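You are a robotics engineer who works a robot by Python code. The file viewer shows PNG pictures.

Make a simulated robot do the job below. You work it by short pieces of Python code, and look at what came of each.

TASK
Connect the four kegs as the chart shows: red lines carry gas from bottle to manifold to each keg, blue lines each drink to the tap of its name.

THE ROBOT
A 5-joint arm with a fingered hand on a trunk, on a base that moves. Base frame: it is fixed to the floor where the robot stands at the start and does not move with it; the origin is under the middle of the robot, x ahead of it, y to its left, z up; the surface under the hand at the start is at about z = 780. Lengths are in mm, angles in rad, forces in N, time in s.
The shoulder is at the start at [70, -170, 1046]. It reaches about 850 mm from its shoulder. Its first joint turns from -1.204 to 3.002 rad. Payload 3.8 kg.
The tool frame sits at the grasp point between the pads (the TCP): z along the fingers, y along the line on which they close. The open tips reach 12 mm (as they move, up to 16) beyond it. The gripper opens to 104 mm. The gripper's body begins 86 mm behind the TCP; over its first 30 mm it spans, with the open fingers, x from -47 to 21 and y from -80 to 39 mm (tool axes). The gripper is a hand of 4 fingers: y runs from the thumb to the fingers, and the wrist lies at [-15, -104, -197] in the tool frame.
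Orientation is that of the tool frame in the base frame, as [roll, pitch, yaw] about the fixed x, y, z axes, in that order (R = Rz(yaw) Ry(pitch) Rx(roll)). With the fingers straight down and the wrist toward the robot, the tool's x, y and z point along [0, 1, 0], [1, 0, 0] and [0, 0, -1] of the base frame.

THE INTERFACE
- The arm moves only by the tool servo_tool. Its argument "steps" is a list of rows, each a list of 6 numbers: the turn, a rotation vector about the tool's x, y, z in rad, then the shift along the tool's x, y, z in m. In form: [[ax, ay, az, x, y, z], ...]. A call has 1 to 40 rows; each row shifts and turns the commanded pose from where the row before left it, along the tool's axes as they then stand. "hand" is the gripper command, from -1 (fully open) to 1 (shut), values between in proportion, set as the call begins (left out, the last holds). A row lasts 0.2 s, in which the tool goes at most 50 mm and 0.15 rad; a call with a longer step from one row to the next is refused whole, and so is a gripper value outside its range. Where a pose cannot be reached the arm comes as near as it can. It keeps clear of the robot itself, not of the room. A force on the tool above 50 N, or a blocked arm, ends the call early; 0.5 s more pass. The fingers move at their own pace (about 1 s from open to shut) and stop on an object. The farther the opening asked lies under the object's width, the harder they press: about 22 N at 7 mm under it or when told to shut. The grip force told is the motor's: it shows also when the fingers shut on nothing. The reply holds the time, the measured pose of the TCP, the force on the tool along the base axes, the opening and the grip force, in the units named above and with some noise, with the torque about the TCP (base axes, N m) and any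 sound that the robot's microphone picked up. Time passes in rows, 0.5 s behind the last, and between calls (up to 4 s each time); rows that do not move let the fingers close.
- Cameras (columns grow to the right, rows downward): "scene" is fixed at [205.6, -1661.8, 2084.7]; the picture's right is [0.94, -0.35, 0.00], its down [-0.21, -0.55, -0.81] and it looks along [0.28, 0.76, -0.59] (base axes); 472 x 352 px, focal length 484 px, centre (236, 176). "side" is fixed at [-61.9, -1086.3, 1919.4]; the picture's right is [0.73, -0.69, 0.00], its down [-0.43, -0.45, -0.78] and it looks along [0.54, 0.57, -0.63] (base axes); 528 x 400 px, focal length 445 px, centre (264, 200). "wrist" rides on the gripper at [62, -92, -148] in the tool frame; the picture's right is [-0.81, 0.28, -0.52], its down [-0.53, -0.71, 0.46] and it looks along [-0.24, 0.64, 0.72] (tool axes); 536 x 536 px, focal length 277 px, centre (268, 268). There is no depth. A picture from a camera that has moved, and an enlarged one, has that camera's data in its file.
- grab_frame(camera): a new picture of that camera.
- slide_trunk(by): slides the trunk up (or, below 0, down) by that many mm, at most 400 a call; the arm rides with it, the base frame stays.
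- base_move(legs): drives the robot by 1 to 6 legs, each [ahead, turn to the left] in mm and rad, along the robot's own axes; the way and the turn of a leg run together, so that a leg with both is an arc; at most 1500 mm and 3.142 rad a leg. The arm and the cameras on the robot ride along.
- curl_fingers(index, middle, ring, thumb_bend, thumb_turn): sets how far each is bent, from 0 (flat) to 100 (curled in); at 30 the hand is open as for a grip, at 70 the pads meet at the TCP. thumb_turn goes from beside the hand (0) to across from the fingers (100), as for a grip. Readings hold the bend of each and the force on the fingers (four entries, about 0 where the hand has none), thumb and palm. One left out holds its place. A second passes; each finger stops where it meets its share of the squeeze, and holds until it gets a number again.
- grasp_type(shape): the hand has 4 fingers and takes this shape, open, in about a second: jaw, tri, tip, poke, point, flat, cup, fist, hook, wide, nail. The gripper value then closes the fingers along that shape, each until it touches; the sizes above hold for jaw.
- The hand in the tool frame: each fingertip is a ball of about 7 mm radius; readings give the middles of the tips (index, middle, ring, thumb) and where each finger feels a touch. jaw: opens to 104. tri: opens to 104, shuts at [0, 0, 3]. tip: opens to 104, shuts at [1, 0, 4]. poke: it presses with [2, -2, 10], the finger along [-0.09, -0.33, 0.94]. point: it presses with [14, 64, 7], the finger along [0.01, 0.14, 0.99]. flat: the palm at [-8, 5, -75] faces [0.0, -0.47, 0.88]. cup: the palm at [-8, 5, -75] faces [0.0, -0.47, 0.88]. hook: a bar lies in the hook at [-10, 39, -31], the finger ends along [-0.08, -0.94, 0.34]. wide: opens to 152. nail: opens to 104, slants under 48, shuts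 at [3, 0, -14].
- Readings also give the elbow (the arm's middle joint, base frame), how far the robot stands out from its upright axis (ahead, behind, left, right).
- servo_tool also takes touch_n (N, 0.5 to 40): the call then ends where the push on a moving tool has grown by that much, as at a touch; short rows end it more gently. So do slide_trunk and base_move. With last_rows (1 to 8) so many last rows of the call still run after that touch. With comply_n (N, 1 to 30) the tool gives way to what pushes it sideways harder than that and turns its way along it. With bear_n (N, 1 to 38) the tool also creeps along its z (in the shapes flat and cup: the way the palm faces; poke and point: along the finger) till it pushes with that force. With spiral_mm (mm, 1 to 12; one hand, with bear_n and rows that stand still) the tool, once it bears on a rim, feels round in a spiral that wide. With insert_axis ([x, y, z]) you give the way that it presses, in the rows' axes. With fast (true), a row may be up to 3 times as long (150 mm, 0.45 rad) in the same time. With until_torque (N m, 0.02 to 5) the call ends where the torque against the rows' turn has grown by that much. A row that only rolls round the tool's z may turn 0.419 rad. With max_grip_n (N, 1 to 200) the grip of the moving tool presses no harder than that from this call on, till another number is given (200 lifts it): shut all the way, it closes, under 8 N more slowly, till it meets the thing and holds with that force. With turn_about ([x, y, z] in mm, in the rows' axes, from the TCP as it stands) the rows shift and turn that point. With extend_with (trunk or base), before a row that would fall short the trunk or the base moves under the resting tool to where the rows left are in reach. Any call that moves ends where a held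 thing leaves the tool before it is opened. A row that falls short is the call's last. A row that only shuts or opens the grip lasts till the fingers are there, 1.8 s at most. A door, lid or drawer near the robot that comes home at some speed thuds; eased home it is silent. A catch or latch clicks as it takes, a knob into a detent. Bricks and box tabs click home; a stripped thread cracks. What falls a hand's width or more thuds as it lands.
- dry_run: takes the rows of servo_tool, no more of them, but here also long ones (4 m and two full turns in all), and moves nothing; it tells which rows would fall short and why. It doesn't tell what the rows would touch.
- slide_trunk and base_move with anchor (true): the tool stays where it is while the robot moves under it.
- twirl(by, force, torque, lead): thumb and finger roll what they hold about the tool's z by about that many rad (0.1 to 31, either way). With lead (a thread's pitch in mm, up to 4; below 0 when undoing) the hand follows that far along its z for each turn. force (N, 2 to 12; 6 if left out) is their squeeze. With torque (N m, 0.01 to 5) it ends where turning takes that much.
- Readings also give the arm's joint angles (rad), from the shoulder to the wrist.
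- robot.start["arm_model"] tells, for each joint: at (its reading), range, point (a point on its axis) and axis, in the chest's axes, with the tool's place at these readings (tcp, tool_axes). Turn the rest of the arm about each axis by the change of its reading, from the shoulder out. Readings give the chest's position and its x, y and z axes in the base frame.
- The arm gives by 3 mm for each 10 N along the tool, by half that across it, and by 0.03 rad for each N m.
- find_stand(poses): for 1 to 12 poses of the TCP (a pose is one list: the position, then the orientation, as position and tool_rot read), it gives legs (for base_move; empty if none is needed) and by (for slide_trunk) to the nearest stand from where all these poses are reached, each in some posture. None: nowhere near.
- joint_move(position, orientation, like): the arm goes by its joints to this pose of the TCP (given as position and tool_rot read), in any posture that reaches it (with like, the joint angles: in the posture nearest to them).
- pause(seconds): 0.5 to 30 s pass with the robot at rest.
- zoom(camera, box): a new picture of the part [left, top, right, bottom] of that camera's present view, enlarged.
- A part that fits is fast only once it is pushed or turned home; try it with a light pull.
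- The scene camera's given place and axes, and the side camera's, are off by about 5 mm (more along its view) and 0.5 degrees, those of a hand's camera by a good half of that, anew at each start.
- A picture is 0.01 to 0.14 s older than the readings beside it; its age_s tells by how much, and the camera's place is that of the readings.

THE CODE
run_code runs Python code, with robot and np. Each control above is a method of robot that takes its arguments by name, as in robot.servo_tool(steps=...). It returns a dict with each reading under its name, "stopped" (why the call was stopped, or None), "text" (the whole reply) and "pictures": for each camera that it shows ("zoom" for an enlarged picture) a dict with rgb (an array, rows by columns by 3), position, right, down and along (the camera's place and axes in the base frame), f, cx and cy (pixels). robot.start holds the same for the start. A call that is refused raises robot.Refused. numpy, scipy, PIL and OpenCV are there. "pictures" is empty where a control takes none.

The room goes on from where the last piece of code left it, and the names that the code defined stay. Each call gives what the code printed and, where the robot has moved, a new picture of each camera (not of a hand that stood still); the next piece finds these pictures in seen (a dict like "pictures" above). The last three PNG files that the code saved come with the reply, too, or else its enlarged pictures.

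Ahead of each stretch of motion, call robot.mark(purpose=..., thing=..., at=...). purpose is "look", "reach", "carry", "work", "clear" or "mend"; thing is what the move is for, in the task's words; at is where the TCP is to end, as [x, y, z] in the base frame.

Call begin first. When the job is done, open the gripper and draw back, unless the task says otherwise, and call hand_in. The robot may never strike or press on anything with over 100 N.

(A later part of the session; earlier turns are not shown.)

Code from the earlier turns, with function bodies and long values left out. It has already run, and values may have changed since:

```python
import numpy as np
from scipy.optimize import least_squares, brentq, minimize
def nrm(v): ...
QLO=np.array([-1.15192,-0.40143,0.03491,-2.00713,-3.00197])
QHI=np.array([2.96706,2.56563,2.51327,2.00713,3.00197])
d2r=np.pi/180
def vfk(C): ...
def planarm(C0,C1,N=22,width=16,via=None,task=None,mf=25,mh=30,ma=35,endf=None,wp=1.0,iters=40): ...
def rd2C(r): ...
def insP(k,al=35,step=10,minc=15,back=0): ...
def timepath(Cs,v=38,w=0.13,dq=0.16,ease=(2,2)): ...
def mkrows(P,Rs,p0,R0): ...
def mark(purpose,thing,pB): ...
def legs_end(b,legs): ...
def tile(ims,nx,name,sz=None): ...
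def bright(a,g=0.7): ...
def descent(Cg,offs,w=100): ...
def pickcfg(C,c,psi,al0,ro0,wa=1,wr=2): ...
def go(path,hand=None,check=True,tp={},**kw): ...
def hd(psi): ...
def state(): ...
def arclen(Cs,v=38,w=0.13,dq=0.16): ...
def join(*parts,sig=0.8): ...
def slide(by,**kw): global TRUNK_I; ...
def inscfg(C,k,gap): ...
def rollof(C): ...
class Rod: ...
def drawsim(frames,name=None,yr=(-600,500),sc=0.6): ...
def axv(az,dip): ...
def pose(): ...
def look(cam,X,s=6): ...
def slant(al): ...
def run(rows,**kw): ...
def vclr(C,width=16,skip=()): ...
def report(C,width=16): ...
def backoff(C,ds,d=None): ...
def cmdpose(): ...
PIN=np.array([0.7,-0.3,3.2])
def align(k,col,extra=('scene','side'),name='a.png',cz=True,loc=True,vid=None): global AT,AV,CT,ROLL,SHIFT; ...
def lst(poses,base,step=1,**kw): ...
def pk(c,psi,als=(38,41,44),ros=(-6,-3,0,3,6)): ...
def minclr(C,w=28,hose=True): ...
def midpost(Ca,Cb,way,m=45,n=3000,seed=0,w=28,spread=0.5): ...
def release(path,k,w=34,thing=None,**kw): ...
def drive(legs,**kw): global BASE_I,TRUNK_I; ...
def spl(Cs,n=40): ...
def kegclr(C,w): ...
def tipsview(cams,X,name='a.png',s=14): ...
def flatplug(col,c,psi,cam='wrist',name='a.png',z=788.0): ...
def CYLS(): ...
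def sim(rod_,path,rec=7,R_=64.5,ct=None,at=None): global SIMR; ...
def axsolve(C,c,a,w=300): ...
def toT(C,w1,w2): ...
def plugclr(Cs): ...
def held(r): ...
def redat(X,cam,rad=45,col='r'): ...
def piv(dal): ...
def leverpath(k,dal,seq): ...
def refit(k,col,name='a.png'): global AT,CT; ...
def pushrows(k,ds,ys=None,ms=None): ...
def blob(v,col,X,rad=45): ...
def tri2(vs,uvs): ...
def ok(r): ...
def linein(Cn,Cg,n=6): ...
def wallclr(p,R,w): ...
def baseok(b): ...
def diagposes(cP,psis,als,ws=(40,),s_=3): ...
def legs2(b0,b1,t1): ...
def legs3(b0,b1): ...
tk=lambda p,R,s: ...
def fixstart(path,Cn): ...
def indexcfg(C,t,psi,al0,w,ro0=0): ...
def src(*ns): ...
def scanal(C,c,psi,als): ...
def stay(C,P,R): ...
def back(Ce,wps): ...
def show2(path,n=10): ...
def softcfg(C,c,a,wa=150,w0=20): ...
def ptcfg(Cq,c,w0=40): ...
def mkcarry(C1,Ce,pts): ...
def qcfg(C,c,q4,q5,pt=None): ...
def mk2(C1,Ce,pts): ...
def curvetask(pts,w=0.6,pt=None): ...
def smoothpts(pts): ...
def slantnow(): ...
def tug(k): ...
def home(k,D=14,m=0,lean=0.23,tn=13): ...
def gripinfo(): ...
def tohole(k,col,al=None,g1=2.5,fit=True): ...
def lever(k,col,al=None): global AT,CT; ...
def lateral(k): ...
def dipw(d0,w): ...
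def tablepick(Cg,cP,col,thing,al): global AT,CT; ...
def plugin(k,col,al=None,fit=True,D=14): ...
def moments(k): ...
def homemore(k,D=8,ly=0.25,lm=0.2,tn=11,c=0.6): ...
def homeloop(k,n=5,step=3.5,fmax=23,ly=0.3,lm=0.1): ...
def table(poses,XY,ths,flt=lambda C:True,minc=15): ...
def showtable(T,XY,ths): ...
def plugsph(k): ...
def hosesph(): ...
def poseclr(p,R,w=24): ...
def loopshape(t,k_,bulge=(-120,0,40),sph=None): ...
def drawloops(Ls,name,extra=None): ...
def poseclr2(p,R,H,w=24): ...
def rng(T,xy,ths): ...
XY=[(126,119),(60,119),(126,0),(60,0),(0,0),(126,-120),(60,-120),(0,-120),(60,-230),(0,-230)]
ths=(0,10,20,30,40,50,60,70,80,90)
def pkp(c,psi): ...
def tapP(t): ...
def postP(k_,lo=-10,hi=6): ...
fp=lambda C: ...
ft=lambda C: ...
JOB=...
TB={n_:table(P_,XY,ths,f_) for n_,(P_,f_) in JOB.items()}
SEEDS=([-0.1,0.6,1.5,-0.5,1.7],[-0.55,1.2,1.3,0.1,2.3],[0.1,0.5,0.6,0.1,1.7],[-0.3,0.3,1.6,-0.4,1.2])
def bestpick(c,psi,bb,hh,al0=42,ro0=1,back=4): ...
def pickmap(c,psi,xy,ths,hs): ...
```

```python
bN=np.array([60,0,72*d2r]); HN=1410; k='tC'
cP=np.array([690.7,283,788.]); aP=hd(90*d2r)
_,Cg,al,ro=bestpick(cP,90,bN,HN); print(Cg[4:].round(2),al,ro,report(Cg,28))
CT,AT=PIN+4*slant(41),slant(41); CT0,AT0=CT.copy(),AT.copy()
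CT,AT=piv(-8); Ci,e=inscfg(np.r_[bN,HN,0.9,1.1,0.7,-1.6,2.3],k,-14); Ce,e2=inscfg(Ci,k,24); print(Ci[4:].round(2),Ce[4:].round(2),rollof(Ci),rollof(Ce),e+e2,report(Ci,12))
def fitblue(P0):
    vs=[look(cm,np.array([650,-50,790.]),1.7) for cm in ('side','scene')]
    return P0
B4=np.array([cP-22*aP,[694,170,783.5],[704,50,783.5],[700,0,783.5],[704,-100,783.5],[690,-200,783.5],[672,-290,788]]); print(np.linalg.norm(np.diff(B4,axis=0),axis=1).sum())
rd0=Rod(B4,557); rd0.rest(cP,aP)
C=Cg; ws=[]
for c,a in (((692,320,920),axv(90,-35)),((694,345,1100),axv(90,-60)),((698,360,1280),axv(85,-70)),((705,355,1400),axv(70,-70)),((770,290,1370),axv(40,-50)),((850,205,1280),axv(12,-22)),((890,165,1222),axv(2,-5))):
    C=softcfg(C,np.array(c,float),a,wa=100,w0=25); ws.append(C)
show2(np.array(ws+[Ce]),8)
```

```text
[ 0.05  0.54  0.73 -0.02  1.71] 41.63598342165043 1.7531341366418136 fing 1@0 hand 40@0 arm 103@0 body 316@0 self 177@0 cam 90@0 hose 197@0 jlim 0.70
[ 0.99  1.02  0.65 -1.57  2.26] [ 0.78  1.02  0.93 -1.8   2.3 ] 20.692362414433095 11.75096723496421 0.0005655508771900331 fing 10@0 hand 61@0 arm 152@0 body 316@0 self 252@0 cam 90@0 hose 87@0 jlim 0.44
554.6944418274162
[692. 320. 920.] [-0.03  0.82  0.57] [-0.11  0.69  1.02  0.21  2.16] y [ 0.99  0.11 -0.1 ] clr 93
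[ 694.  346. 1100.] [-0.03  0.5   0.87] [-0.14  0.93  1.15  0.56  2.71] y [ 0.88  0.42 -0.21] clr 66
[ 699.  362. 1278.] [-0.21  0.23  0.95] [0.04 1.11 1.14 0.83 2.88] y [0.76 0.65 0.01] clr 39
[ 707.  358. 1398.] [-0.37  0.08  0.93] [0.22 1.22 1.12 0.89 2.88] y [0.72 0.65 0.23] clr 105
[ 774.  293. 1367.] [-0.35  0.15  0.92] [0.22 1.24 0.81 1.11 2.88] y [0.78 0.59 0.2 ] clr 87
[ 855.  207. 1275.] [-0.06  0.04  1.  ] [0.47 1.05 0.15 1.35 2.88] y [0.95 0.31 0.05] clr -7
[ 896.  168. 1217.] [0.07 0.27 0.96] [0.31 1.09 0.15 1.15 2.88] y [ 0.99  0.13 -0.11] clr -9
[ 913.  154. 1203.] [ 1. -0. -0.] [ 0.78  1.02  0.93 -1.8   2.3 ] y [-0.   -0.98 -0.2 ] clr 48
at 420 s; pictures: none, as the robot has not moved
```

```python
def posq(C,c,q4,q5,seeds=None):
    best=None
    for s in seeds or ([0.3,1.0,1.3],[0.8,1.0,1.3],[-0.2,1.2,1.3],C[4:7]):
        def f(q):
            p,R=[x[0] for x in vfk(np.r_[C[:4],q,q4,q5])[:2]]; return np.r_[p+R@CT-c,3*(q-C[4:7])]
        s_=least_squares(f,np.clip(s,QLO[:3]+0.14,QHI[:3]-0.14),bounds=(QLO[:3]+0.12,QHI[:3]-0.12))
        if best is None or s_.cost<best.cost: best=s_
    return np.r_[C[:4],best.x,q4,q5]
CT,AT=CT0,AT0
for c in ((692,325,1000),(696,345,1200),(705,350,1390),(790,270,1340)):
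    print(c)
    for q4 in (0.2,-0.4,-0.9,-1.4,-1.8):
        s=''
        for q5 in (2.3,2.85):
            C=posq(Ce,np.array(c,float),q4,q5); p,R=[x[0] for x in vfk(C)[:2]]; s+=' | %s e%.0f a%s c%.0f'%(C[4:].round(2),np.linalg.norm(p+R@CT-c),(R@AT).round(2),minclr(C,12)[0])
        print(s)
```

```text
(692, 325, 1000)
 | [-0.23  0.87  1.25  0.2   2.3 ] e0 a[-0.19  0.85  0.48] c100 | [-0.23  0.82  1.24  0.2   2.85] e0 a[0.27 0.72 0.64] c105
 | [-0.3   0.93  1.56 -0.4   2.3 ] e0 a[-0.02  0.97  0.24] c105 | [-0.3   0.88  1.56 -0.4   2.85] e0 a[0.4  0.81 0.44] c105
 | [-0.19  0.84  1.7  -0.9   2.3 ] e0 a[0.28 0.95 0.12] c105 | [-0.19  0.79  1.7  -0.9   2.85] e0 a[0.64 0.71 0.31] c105
 | [ 0.04  0.69  1.68 -1.4   2.3 ] e0 a[ 0.61  0.79 -0.04] c105 | [ 0.04  0.65  1.69 -1.4   2.85] e0 a[0.87 0.47 0.13] c105
 | [ 0.35  0.58  1.45 -1.8   2.3 ] e0 a[ 0.8   0.52 -0.3 ] c105 | [ 0.34  0.55  1.46 -1.8   2.85] e0 a[ 0.98  0.16 -0.13] c105
(696, 345, 1200)
 | [-0.43  1.62  1.49  0.2   2.3 ] e28 a[-0.7   0.71 -0.03] c105 | [-0.43  1.55  1.48  0.2   2.85] e27 a[-0.39  0.84  0.37] c103
 | [-0.43  1.62  1.75 -0.4   2.3 ] e41 a[-0.45  0.88 -0.13] c105 | [-0.43  1.55  1.75 -0.4   2.85] e42 a[-0.17  0.94  0.29] c105
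 | [-0.43  1.62  1.97 -0.9   2.3 ] e18 a[-0.2   0.96 -0.19] c105 | [-0.43  1.55  1.97 -0.9   2.85] e19 a[0.05 0.97 0.25] c105
 | [-0.05  1.09  2.08 -1.4   2.3 ] e0 a[0.3  0.93 0.19] c105 | [-0.06  1.05  2.08 -1.4   2.85] e0 a[0.57 0.68 0.46] c105
 | [ 0.26  0.83  2.   -1.8   2.3 ] e0 a[0.66 0.74 0.16] c105 | [ 0.25  0.79  2.01 -1.8   2.85] e0 a[0.87 0.38 0.33] c105
(705, 350, 1390)
 | [-0.04  1.62  1.47  0.2   2.3 ] e66 a[-0.7   0.7   0.15] c73 | [-0.04  1.55  1.46  0.2   2.85] e66 a[-0.45  0.66  0.6 ] c74
 | [-0.04  1.62  1.74 -0.4   2.3 ] e80 a[-0.44  0.89  0.14] c64 | [-0.04  1.55  1.73 -0.4   2.85] e80 a[-0.21  0.78  0.59] c65
 | [-0.04  1.62  1.96 -0.9   2.3 ] e56 a[-0.18  0.97  0.15] c89 | [-0.04  1.55  1.95 -0.9   2.85] e58 a[0.01 0.81 0.58] c87
 | [-0.03  1.61  2.17 -1.4   2.3 ] e3 a[0.1  0.98 0.17] c105 | [-0.04  1.54  2.17 -1.4   2.85] e5 a[0.23 0.78 0.58] c105
 | [ 0.5   1.    2.14 -1.8   2.3 ] e0 a[0.54 0.68 0.5 ] c105 | [ 0.48  0.95  2.14 -1.8   2.85] e0 a[0.72 0.29 0.63] c105
(790, 270, 1340)
 | [-0.17  1.61  1.21  0.2   2.3 ] e97 a[-0.49  0.87  0.07] c105 | [-0.17  1.56  1.2   0.2   2.85] e97 a[-0.24  0.83  0.5 ] c105
 | [-0.17  1.61  1.47 -0.4   2.3 ] e111 a[-0.19  0.98  0.05] c105 | [-0.17  1.56  1.47 -0.4   2.85] e111 a[0.01 0.88 0.48] c105
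 | [-0.17  1.61  1.69 -0.9   2.3 ] e88 a[0.08 1.   0.04] c105 | [-0.17  1.56  1.69 -0.9   2.85] e89 a[0.23 0.85 0.47] c105
 | [-0.17  1.61  1.91 -1.4   2.3 ] e34 a[0.35 0.93 0.04] c105 | [-0.17  1.56  1.9  -1.4   2.85] e36 a[0.44 0.77 0.47] c105
 | [ 0.27  1.22  1.96 -1.8   2.3 ] e0 a[0.68 0.67 0.3 ] c105 | [ 0.25  1.19  1.96 -1.8   2.85] e0 a[0.76 0.33 0.56] c105
at 420 s; pictures: none, as the robot has not moved
```

```python
def viaq(C0,Ce,pts,n=60):
    out=[C0]
    for c,q4,q5 in pts:
        C=posq(out[-1],np.array(c,float),q4,q5,seeds=[out[-1][4:7],Ce[4:7]]); e=np.linalg.norm(vfk(C)[0][0]+vfk(C)[1][0]@CT-c)
        if e>3: print('   miss',c,round(e))
        out.append(C)
    return spl(out+[Ce],n)
def trysim(carry,rd0,Ci,dal=-8,rec=14,pr=True):
    full=np.vstack([carry,Ci]); ct,at=piv(dal); rd1,fr=sim(rd0,full,rec=rec,ct=ct,at=at); c,a=rd1.end()
    if pr: print('   free end',c.round(),'heading %.0f dip %.0f'%(np.degrees(np.arctan2(a[1],a[0])),-np.degrees(np.arcsin(a[2]))),[tuple(f[0][-1].round().astype(int).tolist()) for f in fr][2:])
    return rd1,fr
res=[]
for zt in (1330,1380,1420):
    pts=[((692,315,930),-0.45,2.15),((695,340,1130),-1.15,2.65),((700,352,zt-70),-1.65,2.85),((725,335,zt),-1.83,2.85),((800,265,(zt+1260)/2+8),-1.86,2.7),((868,190,1248),-1.86,2.45)]
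    carry=viaq(Cg,Ce,pts); print(zt,report(carry[3:],12),len(timepath(carry,v=45,w=0.14,dq=0.145)))
    rd1,fr=trysim(carry,rd0,Ci); res.append((carry,rd1,fr))
show2(res[1][0],12); drawsim(res[1][2],'sim.png')
```

```text
1330 fing 40@0 hand 73@0 arm 134@0 body 316@0 self 185@0 cam 90@32 hose 65@56 jlim 0.14 28
end [array([679., 122., 788.]), array([-0.91, -0.39,  0.11])] tq y [-0.11  0.23  0.37  0.46  0.44  0.38  0.47  0.61  0.71  0.73]
   free end [679. 122. 788.] heading -157 dip -6 [(675, -282, 790), (679, -240, 790), (680, -186, 790), (680, -128, 790), (677, -58, 788), (671, 20, 784), (667, 96, 783), (668, 104, 783), (664, 105, 786), (660, 107, 789), (656, 113, 791), (655, 112, 791)]
1380 fing 43@0 hand 76@0 arm 136@0 body 316@0 self 185@0 cam 90@31 hose 65@56 jlim 0.14 29
end [array([685., 208., 788.]), array([-0.99,  0.11,  0.11])] tq y [-0.11  0.24  0.38  0.47  0.45  0.38  0.43  0.6   0.65  0.63]
   free end [685. 208. 788.] heading 174 dip -6 [(676, -275, 790), (680, -227, 790), (680, -170, 790), (679, -103, 789), (675, -30, 786), (669, 66, 783), (667, 179, 783), (668, 204, 783), (665, 206, 784), (663, 213, 788), (662, 212, 791), (660, 211, 791)]
1420 fing 46@0 hand 79@0 arm 139@0 body 316@0 self 186@0 cam 90@31 hose 65@56 jlim 0.13 31
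end [array([720., 278., 788.]), array([-0.4 ,  0.91,  0.07])] tq y [-0.11  0.26  0.39  0.48  0.45  0.37  0.48  0.52  0.66  0.65]
   free end [720. 278. 788.] heading 114 dip -4 [(677, -270, 790), (680, -216, 790), (680, -151, 790), (678, -84, 788), (673, -2, 785), (667, 109, 783), (675, 328, 793), (709, 298, 782), (709, 298, 783), (708, 300, 787), (707, 300, 790), (709, 302, 790)]
[691. 283. 790.] [0.   1.   0.01] [ 0.05  0.54  0.73 -0.02  1.71] y [ 1.    0.   -0.03] clr 1
[698. 300. 861.] [0.05 0.99 0.1 ] [-0.09  0.64  1.11 -0.23  1.94] y [ 1.   -0.04 -0.07] clr 71
[692. 316. 938.] [0.1  0.98 0.16] [-0.21  0.77  1.44 -0.48  2.17] y [ 0.99 -0.09 -0.1 ] clr 105
[ 695.  330. 1040.] [0.24 0.95 0.21] [-0.25  0.95  1.77 -0.84  2.45] y [ 0.97 -0.22 -0.1 ] clr 105
[ 695.  340. 1126.] [0.37 0.87 0.31] [-0.2   1.06  1.96 -1.14  2.64] y [ 0.93 -0.36 -0.11] clr 105
[ 690.  349. 1208.] [0.51 0.74 0.45] [-0.07  1.07  2.1  -1.39  2.78] y [ 0.86 -0.48 -0.19] clr 105
[ 701.  352. 1316.] [0.66 0.46 0.59] [ 0.25  1.    2.15 -1.66  2.85] y [ 0.73 -0.57 -0.37] clr 105
[ 732.  329. 1383.] [0.76 0.26 0.59] [ 0.49  0.99  2.08 -1.85  2.84] y [ 0.59 -0.65 -0.48] clr 105
[ 784.  281. 1345.] [0.8  0.31 0.51] [ 0.39  1.1   1.94 -1.87  2.74] y [ 0.5  -0.82 -0.28] clr 105
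[ 844.  216. 1275.] [0.9  0.33 0.28] [ 0.32  1.13  1.68 -1.86  2.54] y [ 0.35 -0.94 -0.04] clr 105
[ 885.  174. 1234.] [0.98 0.19 0.09] [ 0.46  1.08  1.38 -1.85  2.4 ] y [ 0.2  -0.98 -0.04] clr 74
[ 913.  154. 1203.] [ 0.99  0.03 -0.14] [ 0.78  1.02  0.93 -1.8   2.3 ] y [-0.   -0.98 -0.2 ] clr 48
at 420 s; pictures: sim.png
```

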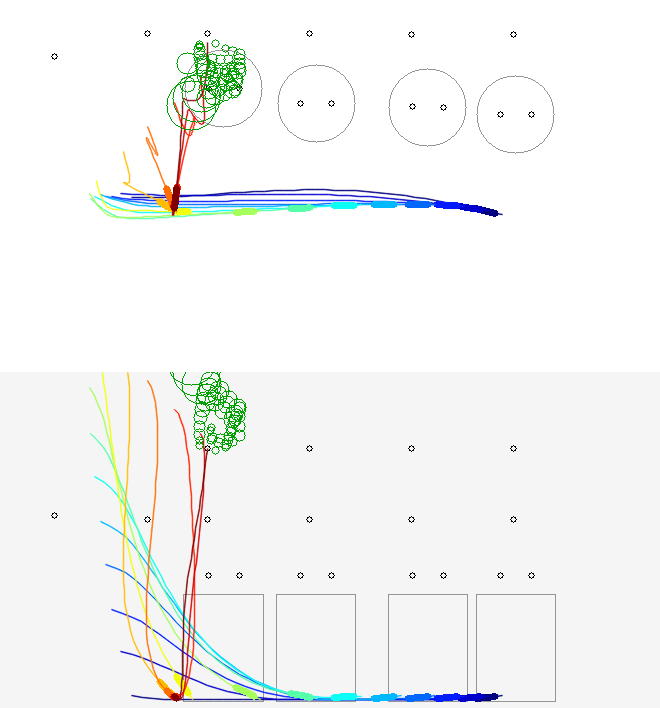

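```python
res=[]
for pts in ([((695,320,935),-0.45,2.15),((705,360,1150),-1.15,2.65),((725,395,1350),-1.62,2.85),((760,395,1450),-1.8,2.85),((815,320,1385),-1.84,2.75),((870,210,1270),-1.85,2.5)],
            [((695,320,935),-0.45,2.15),((708,355,1150),-1.15,2.65),((735,380,1350),-1.62,2.85),((775,375,1440),-1.8,2.85),((825,305,1375),-1.84,2.75),((872,205,1265),-1.85,2.5)]):
    carry=viaq(Cg,Ce,pts); print(report(carry[3:],12),len(timepath(carry,v=45,w=0.14,dq=0.145)))
    for dal in (-5,-22):
        rd1,fr=trysim(carry,rd0,Ci,dal=dal,rec=16); res.append((carry,rd1,fr))
show2(res[0][0],12); drawsim(res[0][2],'sim.png'); print(res[0][1].X[::4].round())
```

```text
fing 48@56 hand 83@0 arm 140@33 body 316@0 self 187@0 cam 90@31 hose 65@56 jlim 0.14 32
end [array([753., 309., 788.]), array([-0.22,  0.97,  0.05])] tq y [-0.    0.3   0.43  0.47  0.38  0.32  0.44  0.48  0.67  0.66]
   free end [753. 309. 788.] heading 103 dip -3 [(676, -272, 790), (680, -221, 790), (680, -161, 790), (680, -92, 789), (678, -15, 786), (674, 83, 784), (673, 228, 783), (691, 399, 823), (728, 364, 818), (748, 331, 783), (748, 332, 783), (747, 333, 786), (746, 333, 789), (748, 334, 789)]
end [array([761., 329., 788.]), array([-0.14,  0.98,  0.11])] tq y [-0.95  0.1   0.24  0.29  0.2   0.14  0.28  0.35  0.54  0.58]
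   free end [761. 329. 788.] heading 98 dip -6 [(677, -269, 790), (680, -218, 790), (681, -158, 790), (680, -86, 789), (679, -8, 787), (677, 88, 784), (677, 233, 783), (698, 416, 819), (737, 379, 813), (755, 351, 783), (755, 352, 784), (754, 353, 787), (754, 353, 790), (757, 354, 790)]
fing 48@56 hand 81@0 arm 141@0 body 316@0 self 187@0 cam 90@31 hose 65@56 jlim 0.14 31
end [array([759., 302., 788.]), array([-0.19,  0.98,  0.06])] tq y [-0.    0.29  0.42  0.48  0.42  0.34  0.45  0.48  0.67  0.66]
   free end [759. 302. 788.] heading 101 dip -3 [(676, -274, 790), (680, -228, 790), (680, -171, 790), (681, -108, 789), (680, -36, 787), (677, 51, 784), (678, 165, 783), (702, 378, 800), (736, 354, 814), (755, 324, 783), (755, 325, 783), (753, 326, 787), (752, 326, 789), (754, 327, 789)]
end [array([766., 323., 788.]), array([-0.11,  0.99,  0.11])] tq y [-0.95  0.1   0.24  0.3   0.23  0.16  0.29  0.35  0.54  0.57]
   free end [766. 323. 788.] heading 96 dip -6 [(676, -272, 790), (680, -225, 790), (681, -169, 790), (681, -103, 790), (681, -30, 787), (679, 56, 784), (681, 170, 783), (710, 393, 796), (746, 369, 809), (761, 344, 783), (761, 345, 784), (760, 347, 788), (761, 347, 790), (764, 348, 790)]
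[691. 283. 790.] [0.   1.   0.01] [ 0.05  0.54  0.73 -0.02  1.71] y [ 1.    0.   -0.03] clr 1
[701. 303. 873.] [0.05 0.99 0.11] [-0.11  0.66  1.15 -0.26  1.97] y [ 1.   -0.04 -0.06] clr 84
[694. 327. 961.] [0.13 0.97 0.19] [-0.2   0.8   1.5  -0.54  2.22] y [ 0.99 -0.11 -0.11] clr 105
[ 700.  349. 1074.] [0.29 0.91 0.28] [-0.19  0.95  1.8  -0.91  2.5 ] y [ 0.96 -0.27 -0.13] clr 105
[ 705.  363. 1167.] [0.45 0.79 0.41] [-0.07  1.01  1.96 -1.2   2.68] y [ 0.89 -0.41 -0.19] clr 105
[ 706.  378. 1254.] [0.6  0.58 0.54] [ 0.15  0.95  2.03 -1.43  2.79] y [ 0.8  -0.5  -0.35] clr 105
[ 732.  399. 1376.] [0.79 0.24 0.57] [ 0.6   0.81  1.93 -1.66  2.86] y [ 0.61 -0.47 -0.64] clr 86
[ 764.  391. 1451.] [0.89 0.06 0.46] [ 0.93  0.76  1.75 -1.81  2.85] y [ 0.43 -0.44 -0.79] clr 93
[ 811.  327. 1393.] [0.89 0.09 0.44] [ 0.77  0.91  1.7  -1.84  2.76] y [ 0.38 -0.69 -0.62] clr 105
[ 845.  251. 1308.] [0.91 0.23 0.35] [ 0.5   1.05  1.65 -1.85  2.61] y [ 0.33 -0.91 -0.27] clr 105
[ 881.  197. 1260.] [0.97 0.19 0.17] [ 0.49  1.08  1.43 -1.84  2.47] y [ 0.21 -0.97 -0.12] clr 84
[ 913.  154. 1203.] [ 0.99  0.03 -0.14] [ 0.78  1.02  0.93 -1.8   2.3 ] y [-0.   -0.98 -0.2 ] clr 48
[[ 949.  154. 1203.]
 [ 885.  151. 1182.]
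 [ 853.  146. 1123.]
 [ 833.  140. 1058.]
 [ 816.  136.  993.]
 [ 803.  137.  926.]
 [ 793.  154.  862.]
 [ 781.  195.  810.]
 [ 766.  255.  787.]
 [ 750.  322.  789.]]
at 420 s; pictures: sim.png
```

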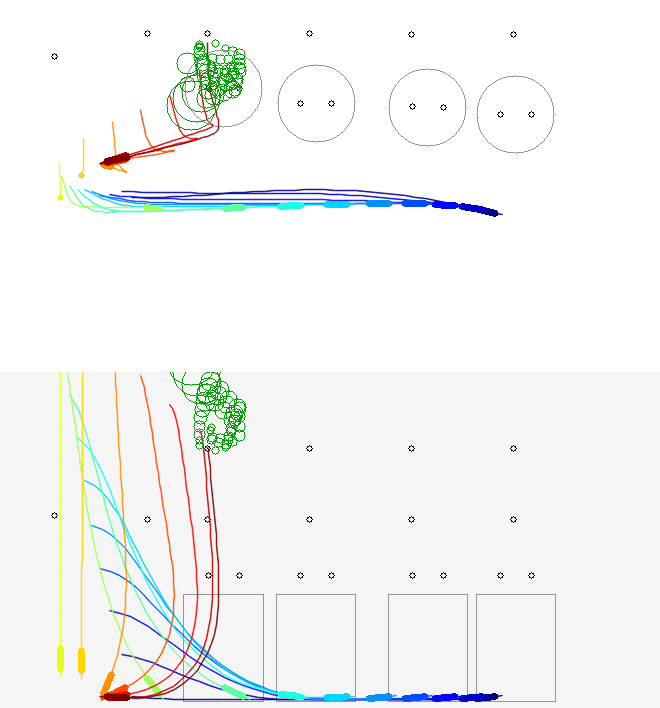

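```python
def timepath2(Cs,slow=None,v=45,w=0.14,dq=0.145):
    Cs=join(Cs,sig=0.05) if len(Cs)<40 else Cs
    d=np.diff(arclen(Cs,v=v,w=w,dq=dq)); L=np.r_[0,np.cumsum(d)]; mid=(L[1:]+L[:-1])/2
    f=np.ones(len(d)) if slow is None else slow(vfk((Cs[1:]+Cs[:-1])/2)[0],mid/L[-1])
    f=np.maximum(f,1/np.sqrt(np.clip(np.minimum(mid,L[-1]-mid)/1.0,0.03,1)))
    T=np.r_[0,np.cumsum(d*f)]; t=np.linspace(0,T[-1],int(np.ceil(T[-1]))+1)
    return np.array([np.interp(t,T,Cs[:,j]) for j in range(9)]).T
def go2(Ct,**kw):
    P,Rs=vfk(Ct)[:2]; rows=mkrows(P[1:],Rs[1:],*cmdpose()); d=robot.dry_run(steps=rows[:40])
    if 'every row is in reach' not in d['text']: print('NOT RUN',d['text']); return None
    for i in range(0,len(rows),40):
        r=run(rows[i:i+40],**kw)
        if r['stopped']: break
    print('   rows',len(rows),'dq',(rd2C(r)-Ct[-1])[3:].round(3)); return r
ptsB=[((694,318,935),-0.45,2.15),((702,350,1150),-1.15,2.65),((718,372,1350),-1.62,2.85),((750,368,1440),-1.8,2.85),((808,300,1375),-1.84,2.75),((868,205,1265),-1.85,2.5)]
carry=viaq(Cg,Ce,ptsB,n=120); rd1,fr=trysim(carry,rd0,Ci,dal=-15,rec=16)
def slowtop(zt): return lambda p,s:1+1.6*np.clip((p[:,2]-(zt-110))/70,0,1)*(s<=s[p[:,2].argmax()]+0.03)
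Ct=timepath2(carry,slowtop(1440)); print(len(Ct),vfk(Ct)[0][:,2].round())
# release and base arc
Cn=state(); legs=legs2(Cn[:3],bN,0.0); f=lambda x:(legs_end(Cn[:3],[[x[0],x[1]]])[-1]-bN)*[1,1,2000]; x=least_squares(f,[-130,0.5]).x; legs=[list(x)]; print(legs,legs_end(Cn[:3],legs)[-1])
bE=legs_end(Cn[:3],legs)[-1]; _,Cg,al,ro=bestpick(cP,90,bE,HN); print(al,ro)
Ch=descent(Cg,[np.array([0,-6,14]),np.array([0,-14,34])])[-1]
p,R=pose(); dback=nrm(np.r_[-R[:2,2],0]); bo=backoff(Cn,[12,30,60,85],d=dback+[0,0,-0.03])
way=[np.r_[b_,Cn[3]] for b_ in legs_end(Cn[:3],legs)[::3]]+[np.r_[bE,HN]]
qm=midpost(bo[-1],Ch,way,m=50,w=30); Ca=np.r_[Cn[:4],qm]; Cb=np.r_[bE,HN,qm]; print(vfk(np.array([Ca,Cb]))[0].round())
p1=join(Cn,bo,planarm(bo[-1],Ca,width=30,mo=40)[0][1:]); print(report(p1[14:],30),len(timepath(p1,dq=0.14)))
p2=planarm(Cb,Ch,width=30)[0]; print(report(p2,30),len(timepath(p2,dq=0.14)))
```

```text
end [array([748., 307., 788.]), array([-0.22,  0.97,  0.09])] tq y [-0.52  0.18  0.33  0.4   0.33  0.24  0.35  0.42  0.6   0.62]
   free end [748. 307. 788.] heading 103 dip -5 [(676, -277, 790), (680, -230, 790), (680, -174, 790), (680, -110, 790), (679, -43, 787), (676, 42, 784), (674, 162, 783), (690, 376, 802), (725, 350, 805), (741, 328, 783), (741, 329, 784), (740, 330, 788), (740, 331, 790), (742, 332, 790)]
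36 [ 792.  803.  826.  855.  885.  918.  955.  998. 1040. 1083. 1127. 1170. 1214. 1254. 1291. 1328. 1356. 1376. 1391. 1405. 1417. 1429. 1437. 1433. 1424. 1398. 1373. 1347. 1321. 1294. 1268. 1251. 1238.
 1225. 1212. 1205.]
[[np.float64(-137.08695211999577), np.float64(0.4645847707952992)]] [55.55255809  2.70454498  1.25672546]
41.84585598455813 1.3522552901250313
mid cost 2.67 [-0.56  0.96  1.3   0.5   0.64]
[[731.  37. 955.]
 [633. 200. 913.]]
fing 29@0 hand 89@23 arm 162@12 body 219@0 self 227@23 cam 90@0 hose 45@0 jlim 0.46 12
fing 35@21 hand 74@21 arm 135@21 body 314@0 self 189@21 cam 90@21 hose 123@0 jlim 0.59 16
at 420 s; pictures: none, as the robot has not moved
```

```python
r=release(p1,'kCg',w=29,dq=0.14)
if ok(r):
    mark('reach','the first blue line\'s plug, for the CIDER tap',vfk(Cg)[0][0])
    r=drive(legs)
    if ok(r): r=slide(HN-state()[3])
    if ok(r):
        Cn=state(); _,Cg,al,ro=bestpick(cP,90,Cn[:3],Cn[3]); print(al,ro); Ch=descent(Cg,[np.array([0,-6,14]),np.array([0,-14,34])])[-1]
        p2=planarm(Cn,Ch,width=30)[0]; print(report(p2,30)); r=go(p2,tp=dict(dq=0.14))
        c_,a_=flatplug('b',cP,90,'wrist',name='a.png')
vs=[look(cm,np.array([850,-10,1080.]),4) for cm in ('side','scene')]; tile([bright(v['rgb']) for v in vs],2,'b.png')
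```

```text
t 423.8 stop None | p [730.3  35.7 956.2] F [ 0.2  0.1 -0.3] T [0.0, 0.03, 0.01] w 29.6 gf 0.0 | base [126.6 118.4] 45.39 h 1453.9 q [-0.557  0.953  1.299  0.496  0.641] | model err [ 0.2 -0.3  0.6] [-0.002 -0.001 -0.004]
    {"joints allow a turn about the tool's z of": [0.0, 0.0]}
   rows 12 dq [ 2.393  0.    -0.005 -0.    -0.004 -0.002]
t 426.2 stop None | p [631.3 196.3 954.8] F [-0.4  0.5  0.2] T [-0.02, 0.02, 0.03] w 29.6 gf 0.1 | base [53.9  2. ] 71.88 h 1454.1 q [-0.557  0.953  1.297  0.497  0.639] | model err [-0.1 -0.5 -0.7] [-0.001  0.002  0.001]
t 427.3 stop None | p [632.8 196.8 913.1] F [-0.3  0.8 -0.1] T [-0.02, 0.01, 0.0] w 29.6 gf 0.1 | base [54.4  1.4] 71.88 h 1410.8 q [-0.557  0.953  1.299  0.496  0.641] | model err [ 1.6 -0.1  0.6] [-0.002 -0.001  0.003]
41.92664022275832 1.1927815028076658
fing 35@21 hand 74@21 arm 135@21 body 315@0 self 188@21 cam 90@21 hose 125@0 jlim 0.59
t 430.7 stop None | p [692.1 262.4 827. ] F [-0.1 -0.1  0. ] T [0.01, -0.01, -0.02] w 29.6 gf 0.1 | base [54.6  1.4] 71.88 h 1410.7 q [-0.096  0.623  0.984 -0.141  1.827] | model err [1.3 0.8 0.8] [ 0.001 -0.002  0.   ]
    {"joints allow a turn about the tool's z of": [0.0, 0.0]}
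   rows 15 miss [1.  0.1 1.4] [ 0.22 -0.02 -0.03] dq [-0.53  -0.005  0.003  0.006 -0.     0.007]
flat plug [691.9 278.1 788. ] heading 92.7 raw [692.2 278.4 787.3] [-0.05  1.    0.01]
at 431 s; pictures: scene, wrist, side, a.png, b.png
```

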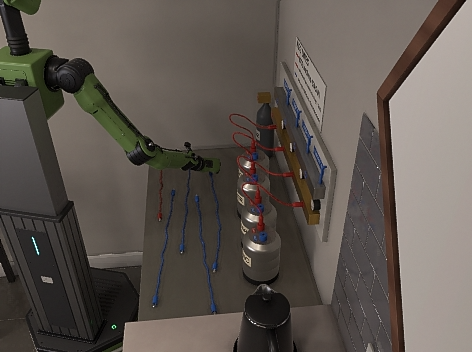

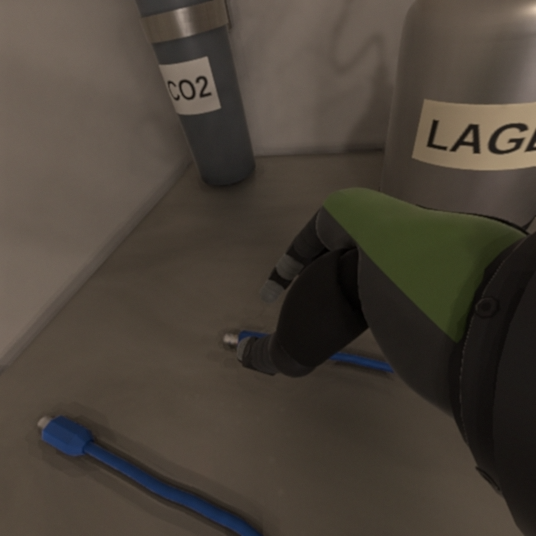

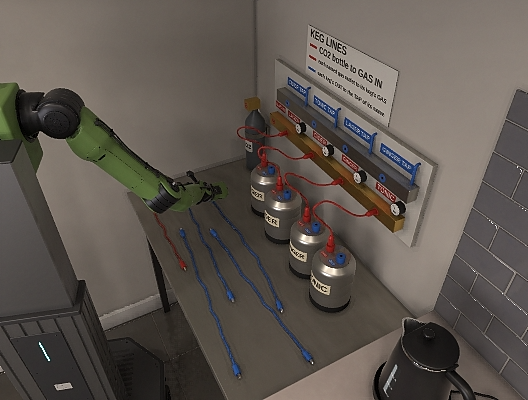

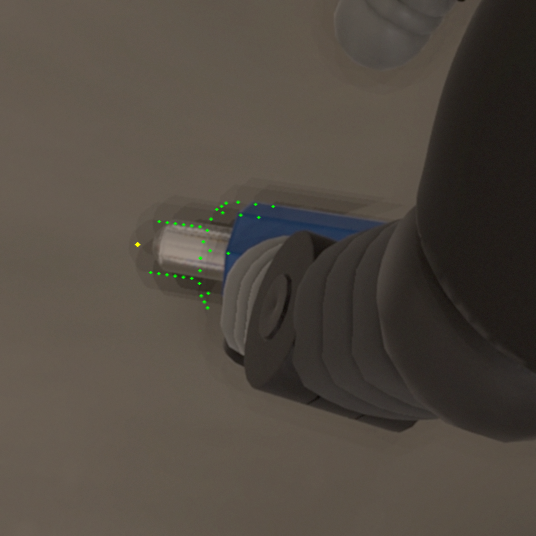

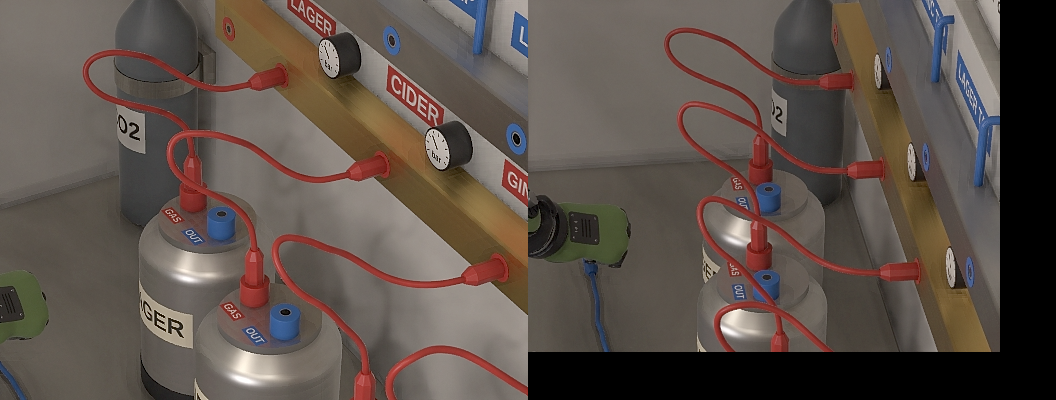

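```python
c_,a_=flatplug('b',np.array([692,274.8,788]),92,'wrist',name='a.png')
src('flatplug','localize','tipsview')
tipsview(('side','scene'),pose()[0],name='b.png')
```

```text
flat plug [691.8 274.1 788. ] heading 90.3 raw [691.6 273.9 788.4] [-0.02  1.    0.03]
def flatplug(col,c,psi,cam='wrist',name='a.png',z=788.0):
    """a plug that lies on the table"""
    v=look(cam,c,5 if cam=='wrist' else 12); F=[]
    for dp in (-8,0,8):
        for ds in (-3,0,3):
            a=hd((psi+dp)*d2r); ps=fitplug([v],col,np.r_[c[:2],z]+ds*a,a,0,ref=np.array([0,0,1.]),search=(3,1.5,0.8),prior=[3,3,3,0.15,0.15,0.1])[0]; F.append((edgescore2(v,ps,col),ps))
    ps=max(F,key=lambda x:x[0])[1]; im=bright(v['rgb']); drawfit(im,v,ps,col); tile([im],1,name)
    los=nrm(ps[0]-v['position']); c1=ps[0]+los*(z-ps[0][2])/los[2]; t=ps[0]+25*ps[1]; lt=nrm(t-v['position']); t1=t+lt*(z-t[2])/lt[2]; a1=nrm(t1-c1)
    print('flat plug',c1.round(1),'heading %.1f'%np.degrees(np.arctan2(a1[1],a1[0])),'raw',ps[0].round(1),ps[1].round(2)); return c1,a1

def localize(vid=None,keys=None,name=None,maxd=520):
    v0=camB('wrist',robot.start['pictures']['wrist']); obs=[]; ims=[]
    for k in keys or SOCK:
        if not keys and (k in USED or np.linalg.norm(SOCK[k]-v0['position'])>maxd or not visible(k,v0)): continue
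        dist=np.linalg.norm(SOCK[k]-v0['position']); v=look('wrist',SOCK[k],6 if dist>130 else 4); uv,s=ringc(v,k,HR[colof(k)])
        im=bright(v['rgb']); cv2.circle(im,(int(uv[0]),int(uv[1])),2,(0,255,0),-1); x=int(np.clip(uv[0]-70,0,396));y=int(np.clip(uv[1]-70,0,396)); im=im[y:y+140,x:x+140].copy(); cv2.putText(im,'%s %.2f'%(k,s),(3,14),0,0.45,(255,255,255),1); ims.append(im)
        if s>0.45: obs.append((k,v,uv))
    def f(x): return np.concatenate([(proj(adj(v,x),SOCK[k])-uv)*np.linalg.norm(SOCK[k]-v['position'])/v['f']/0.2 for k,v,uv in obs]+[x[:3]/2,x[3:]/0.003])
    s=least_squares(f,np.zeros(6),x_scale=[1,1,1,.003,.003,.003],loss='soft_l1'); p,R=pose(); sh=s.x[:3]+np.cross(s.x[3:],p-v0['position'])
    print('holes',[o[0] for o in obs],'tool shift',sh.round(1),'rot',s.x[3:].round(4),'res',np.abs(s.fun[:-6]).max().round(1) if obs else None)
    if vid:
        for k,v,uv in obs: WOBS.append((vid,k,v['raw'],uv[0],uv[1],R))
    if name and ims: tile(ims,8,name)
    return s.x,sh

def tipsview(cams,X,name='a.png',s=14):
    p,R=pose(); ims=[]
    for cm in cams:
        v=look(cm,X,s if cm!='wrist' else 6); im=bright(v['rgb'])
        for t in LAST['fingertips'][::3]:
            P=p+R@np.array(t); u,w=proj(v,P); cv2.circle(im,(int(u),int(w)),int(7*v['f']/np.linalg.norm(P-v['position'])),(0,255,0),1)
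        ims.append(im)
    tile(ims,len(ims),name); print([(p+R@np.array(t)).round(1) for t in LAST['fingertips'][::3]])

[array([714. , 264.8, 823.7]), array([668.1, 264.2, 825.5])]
at 431 s; pictures: a.png, b.png
```

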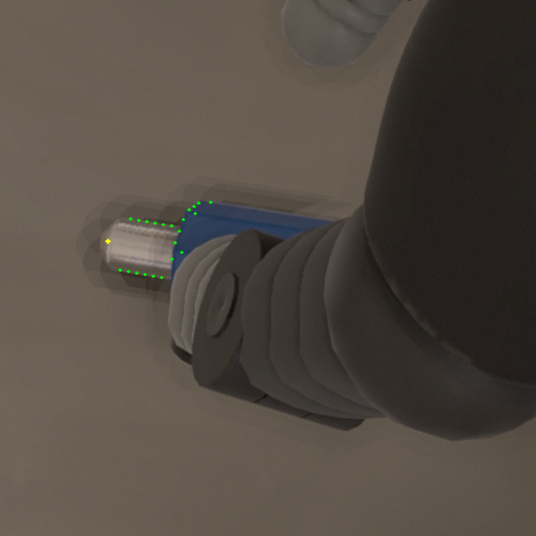

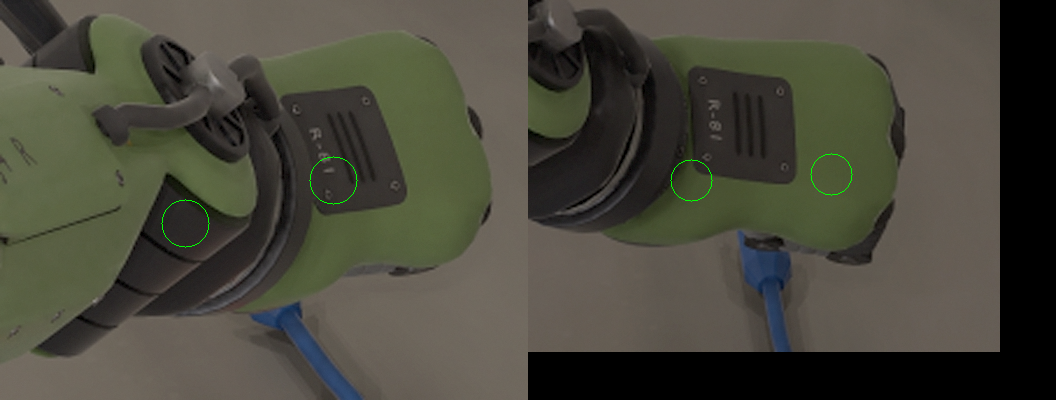

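```python
cP,aP=c_.copy(),a_.copy(); psi=np.degrees(np.arctan2(aP[1],aP[0])); Cn=state()
Cg,al,ro,e,ey=pickcfg(Cn,np.r_[(cP-4.5*aP)[:2],789.3],psi*d2r,42,1,wa=1,wr=2); print(Cg[4:].round(2),al,ro)
r=tablepick(Cg,cP,'b','the first blue line\'s plug, for the CIDER tap',al)
```

```text
[0.05 0.55 0.69 0.04 1.71] 42.01300062012022 0.9618987404064526
fing 1@7 hand 39@7 arm 100@7 body 315@0 self 178@7 cam 90@0 hose 172@0 jlim 0.65
t 432.0 stop None | p [691.8 266.1 792.6] F [0.4 0.3 0.5] T [-0.01, -0.04, -0.04] w 29.6 gf 0.1 | base [54.6  1.6] 71.88 h 1410.8 q [0.042 0.555 0.707 0.028 1.717] | model err [ 0.3 -0.8 -0.6] [-0.    -0.001 -0.   ]
    {'touch': [[-4.8, 23.4, 11.2], None, None, None], "joints allow a turn about the tool's z of": [0.0, -0.175]}
   rows 5 miss [-0.4 -0.9  1.4] [ 0.11 -0.04  0.09] dq [-0.488 -0.011  0.004  0.022 -0.01   0.007]
rel [-0.2 -4.9  3.2] psi 90 al 42 ro 1
t 433.1 stop None | p [692.2 266.5 791.9] F [-0.   0.4  0.4] T [0.01, 0.0, 0.01] w 9.6 gf 10.3 | base [54.5  1.3] 71.88 h 1410.7 q [0.044 0.555 0.705 0.028 1.717] | model err [ 0.2 -0.5 -1.4] [-0.003 -0.    -0.001]
    {'mean force': [-0.08, 0.1, 0.29], 'touch': [[1.1, 6.9, 3.4], None, None, [0.7, -9.2, 3.0]], "joints allow a turn about the tool's z of": [0.0, -0.175]}
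in hand [ 3.7 -0.3  7.7] slant 41.6 yaw -0.9 roll 2 score 0.94 pinch mid -1.0
[ 4.  -0.7  6.9] pinch beyond axis -0.6 back 4.9
[8.4, 0.0, 0.0, 0.0, 8.6, 0.0] [0.7, 11.8, 4.6] [-0.3, -13.7, 3.2]
at 433 s; pictures: scene, wrist, side, a.png
```

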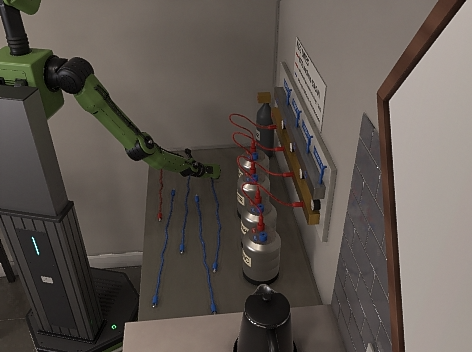

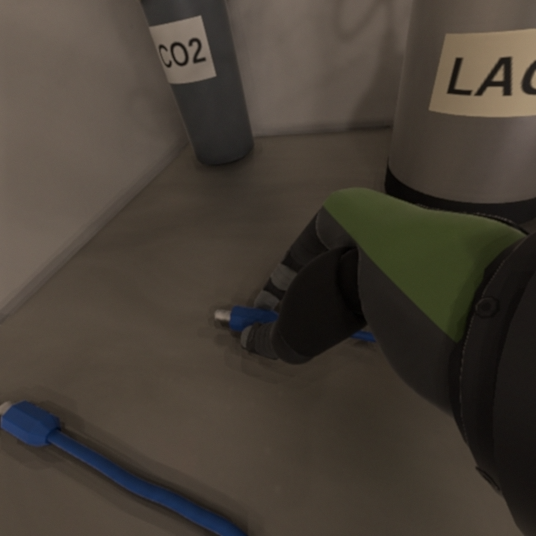

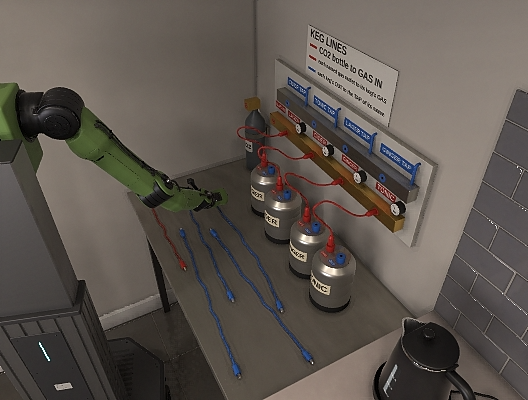

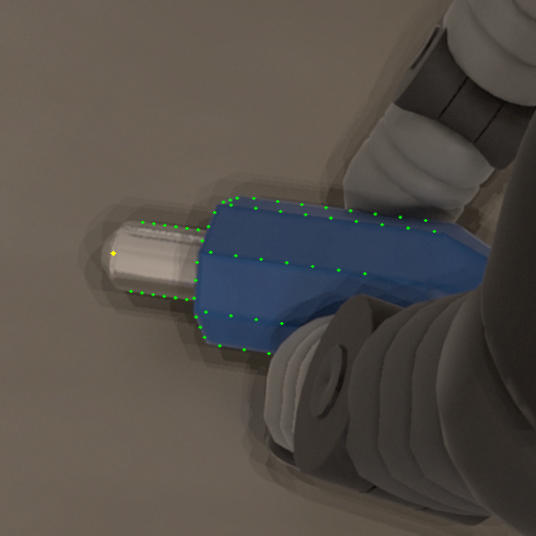

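```python
CT=np.array([3.9,-0.4,7.2]); CT0,AT0=CT.copy(),AT.copy(); Cn=state()
CT,AT=piv(-9); Ci,e=inscfg(np.r_[Cn[:4],Ci[4:]],k,-14); Ce,e2=inscfg(Ci,k,25); print(Ci[4:].round(2),Ce[4:].round(2),e+e2)
CT,AT=CT0,AT0; carry=viaq(Cn,Ce,ptsB,n=120); print(report(carry[5:],12)); Ct=timepath2(carry,slowtop(1440)); print(len(Ct))
mark('carry','the blue line\'s plug to the CIDER tap',vfk(Ce)[0][0])
r=go2(Ct)
if held(r): CT,AT=piv(-15); ps=align(k,'b',vid='tC0')
```

```text
[ 1.04  1.02  0.58 -1.54  2.25] [ 0.81  1.02  0.9  -1.78  2.3 ] 0.0006168408416914781
fing 39@0 hand 73@0 arm 132@0 body 315@0 self 186@0 cam 90@64 hose 64@114 jlim 0.14
36
t 440.6 stop None | p [ 903.2  152.3 1206.5] F [-0.  -1.1  0.4] T [0.01, -0.07, -0.02] w 12.2 gf 10.0 | base [54.7  1.3] 71.88 h 1410.7 q [ 0.813  1.016  0.899 -1.785  2.304] | model err [-0.9 -0.6 -0.6] [-0.002  0.001  0.002]
    {'touch': [[0.9, 8.2, 3.5], None, None, [0.9, -8.0, 2.7]], "joints allow a turn about the tool's z of": [0.0, 0.0]}
   rows 35 dq [ 0.333 -0.001  0.001  0.003 -0.002  0.002]
holes ['GASIN', 'tC', 'tT'] tool shift [ 0.3 -0.7  0.3] rot [-0.0019 -0.0011 -0.0012] res 0.3
hole: wrist [0.2 0.  0.1] 0.88 | wrist only tip [-25.5  -2.5   7.1] score 0.92 | depth by 54 points: +1.2 profile 10 8 9 11 15 16 21 40 27 16 11 11 21
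in hand [5.1 0.4 6.8] slant 21.9 yaw -1.3 mid -0.6 | tip - hole [-25.1  -2.8   6. ] axis [ 0.982 -0.038  0.185]
at 441 s; pictures: scene, wrist, side, a.png
```

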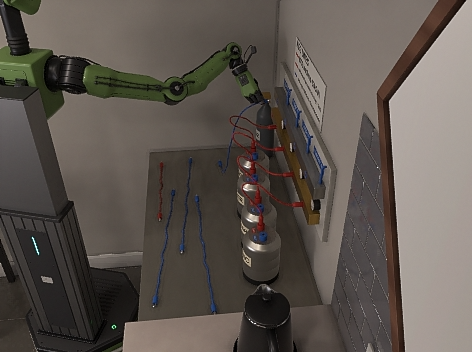

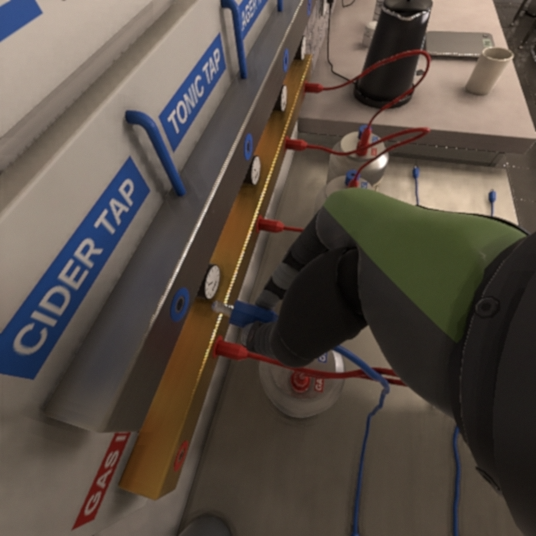

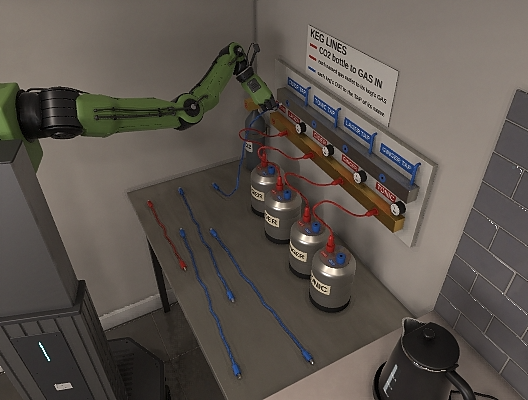

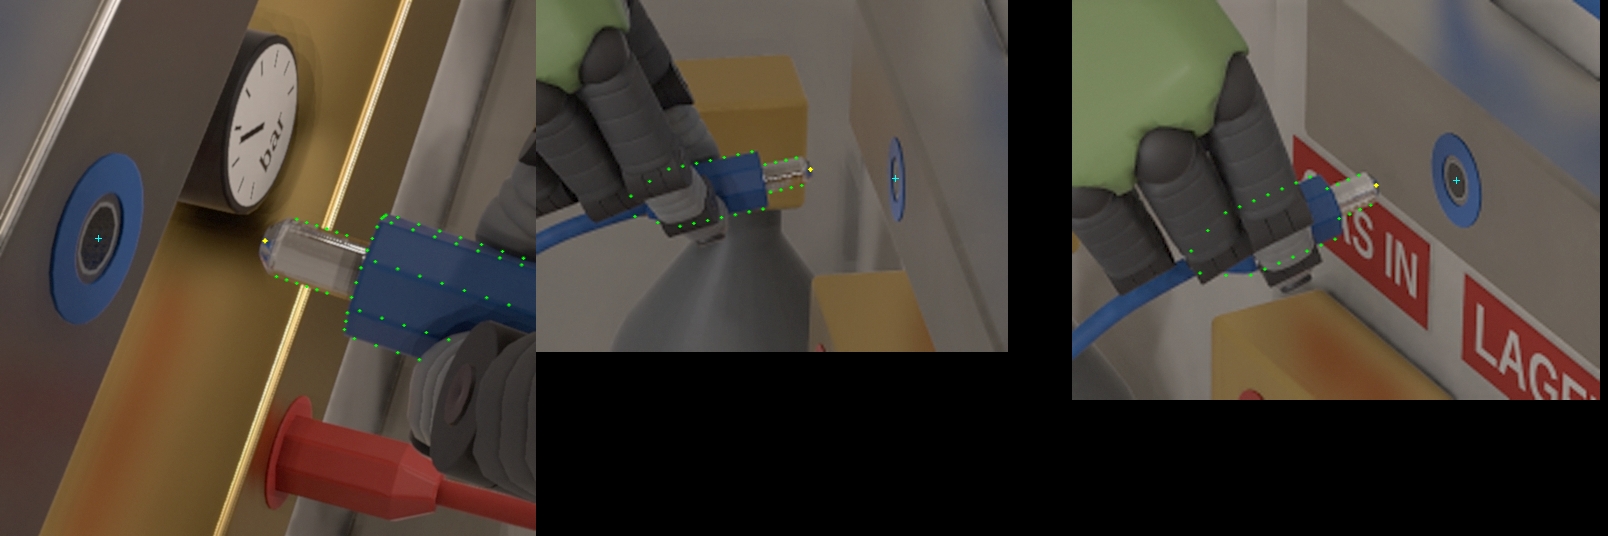

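```python
r=plugin(k,'b',33,D=14)
```

```text
in hand [5.1 0.5 6.9] slant 21.4 yaw -1.6 score 0.96 tip - hole [-25.1  -2.8   6.1] axis [ 0.98  -0.035  0.194]
fing 28@5 hand 75@5 arm 167@5 body 315@0 self 247@1 cam 90@1 hose 62@1 jlim 0.22
t 442.8 stop None | p [ 925.9  155.7 1200.6] F [ 0.  -0.4  0.2] T [-0.02, 0.0, 0.02] w 12.7 gf 9.9 | base [54.7  1.3] 71.88 h 1410.7 q [ 0.932  1.009  0.716 -1.641  2.297] | model err [-0.8  0.1  0.3] [-0.    -0.001  0.001]
    {'touch': [[1.4, 8.3, 2.8], None, None, [0.8, -7.4, 2.7]], "joints allow a turn about the tool's z of": [0.0, 0.0]}
in hand [5.  0.6 7. ] slant 22.2 yaw -1.0 score 0.93 tip - hole [-2.7 -0.6 -1. ] axis [ 0.982 -0.07   0.173]
t 445.6 stop None | p [ 935.8  152.5 1206.4] F [-3.4 -1.2 -1.6] T [-0.01, 0.07, 0.0] w 11.8 gf 21.7 | base [52.9  1.3] 71.88 h 1410.8 q [ 1.035  1.018  0.606 -1.581  2.244] | model err [ 1.4 -2.1 -0.7] [ 0.    -0.002 -0.002]
    {'touch': [[0.1, 8.6, 3.1], None, None, [0.6, -7.2, 1.9]], "joints allow a turn about the tool's z of": [0.0, 0.0]}
in hand [3.5 0.8 6.3] slant 31.3 yaw -1.0 score 0.89 tip - hole [ 5.8 -0.3  0.3] axis [ 1.    -0.008 -0.001]
depth 5.8 push 3.4 side(y) 1.8 side(m) 1.0 | moment about m -34 about y -14
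m shift -0.0
t 447.7 stop None | p [ 946.   154.2 1208.4] F [-13.7  -4.2  -5.7] T [-0.03, 0.13, -0.07] w 11.0 gf 22.2 | base [52.   0.6] 71.88 h 1409.9 q [ 1.166  1.025  0.44  -1.466  2.22 ] | model err [ 0.2 -1.   2.2] [-0.    -0.002 -0.002]
    {'touch': [[0.4, 8.6, 3.8], None, None, [-0.7, -6.5, 1.9]], "joints allow a turn about the tool's z of": [0.0, 0.0], 'heard': 'snap'}
heard snap depth 17.4 push 13.7 side(y) 6.8 side(m) 3.1 | moment about m -55 about y 42
t 449.4 stop None | p [ 941.4  153.8 1205.7] F [4.7 0.6 0.1] T [0.01, -0.05, 0.02] w 10.9 gf 21.6 | base [55.4  1.4] 71.88 h 1410.6 q [ 1.056  1.019  0.576 -1.55   2.238] | model err [ 0.3 -1.7 -1.3] [-0.     0.001  0.003]
    {'touch': [[1.6, 8.6, 3.9], None, None, [2.8, -7.6, 4.1]], "joints allow a turn about the tool's z of": [0.0, 0.0]}
pull 4.7 depth 10.4 None
at 449 s; pictures: scene, wrist, side, a1.png, a2.png, a.png
```

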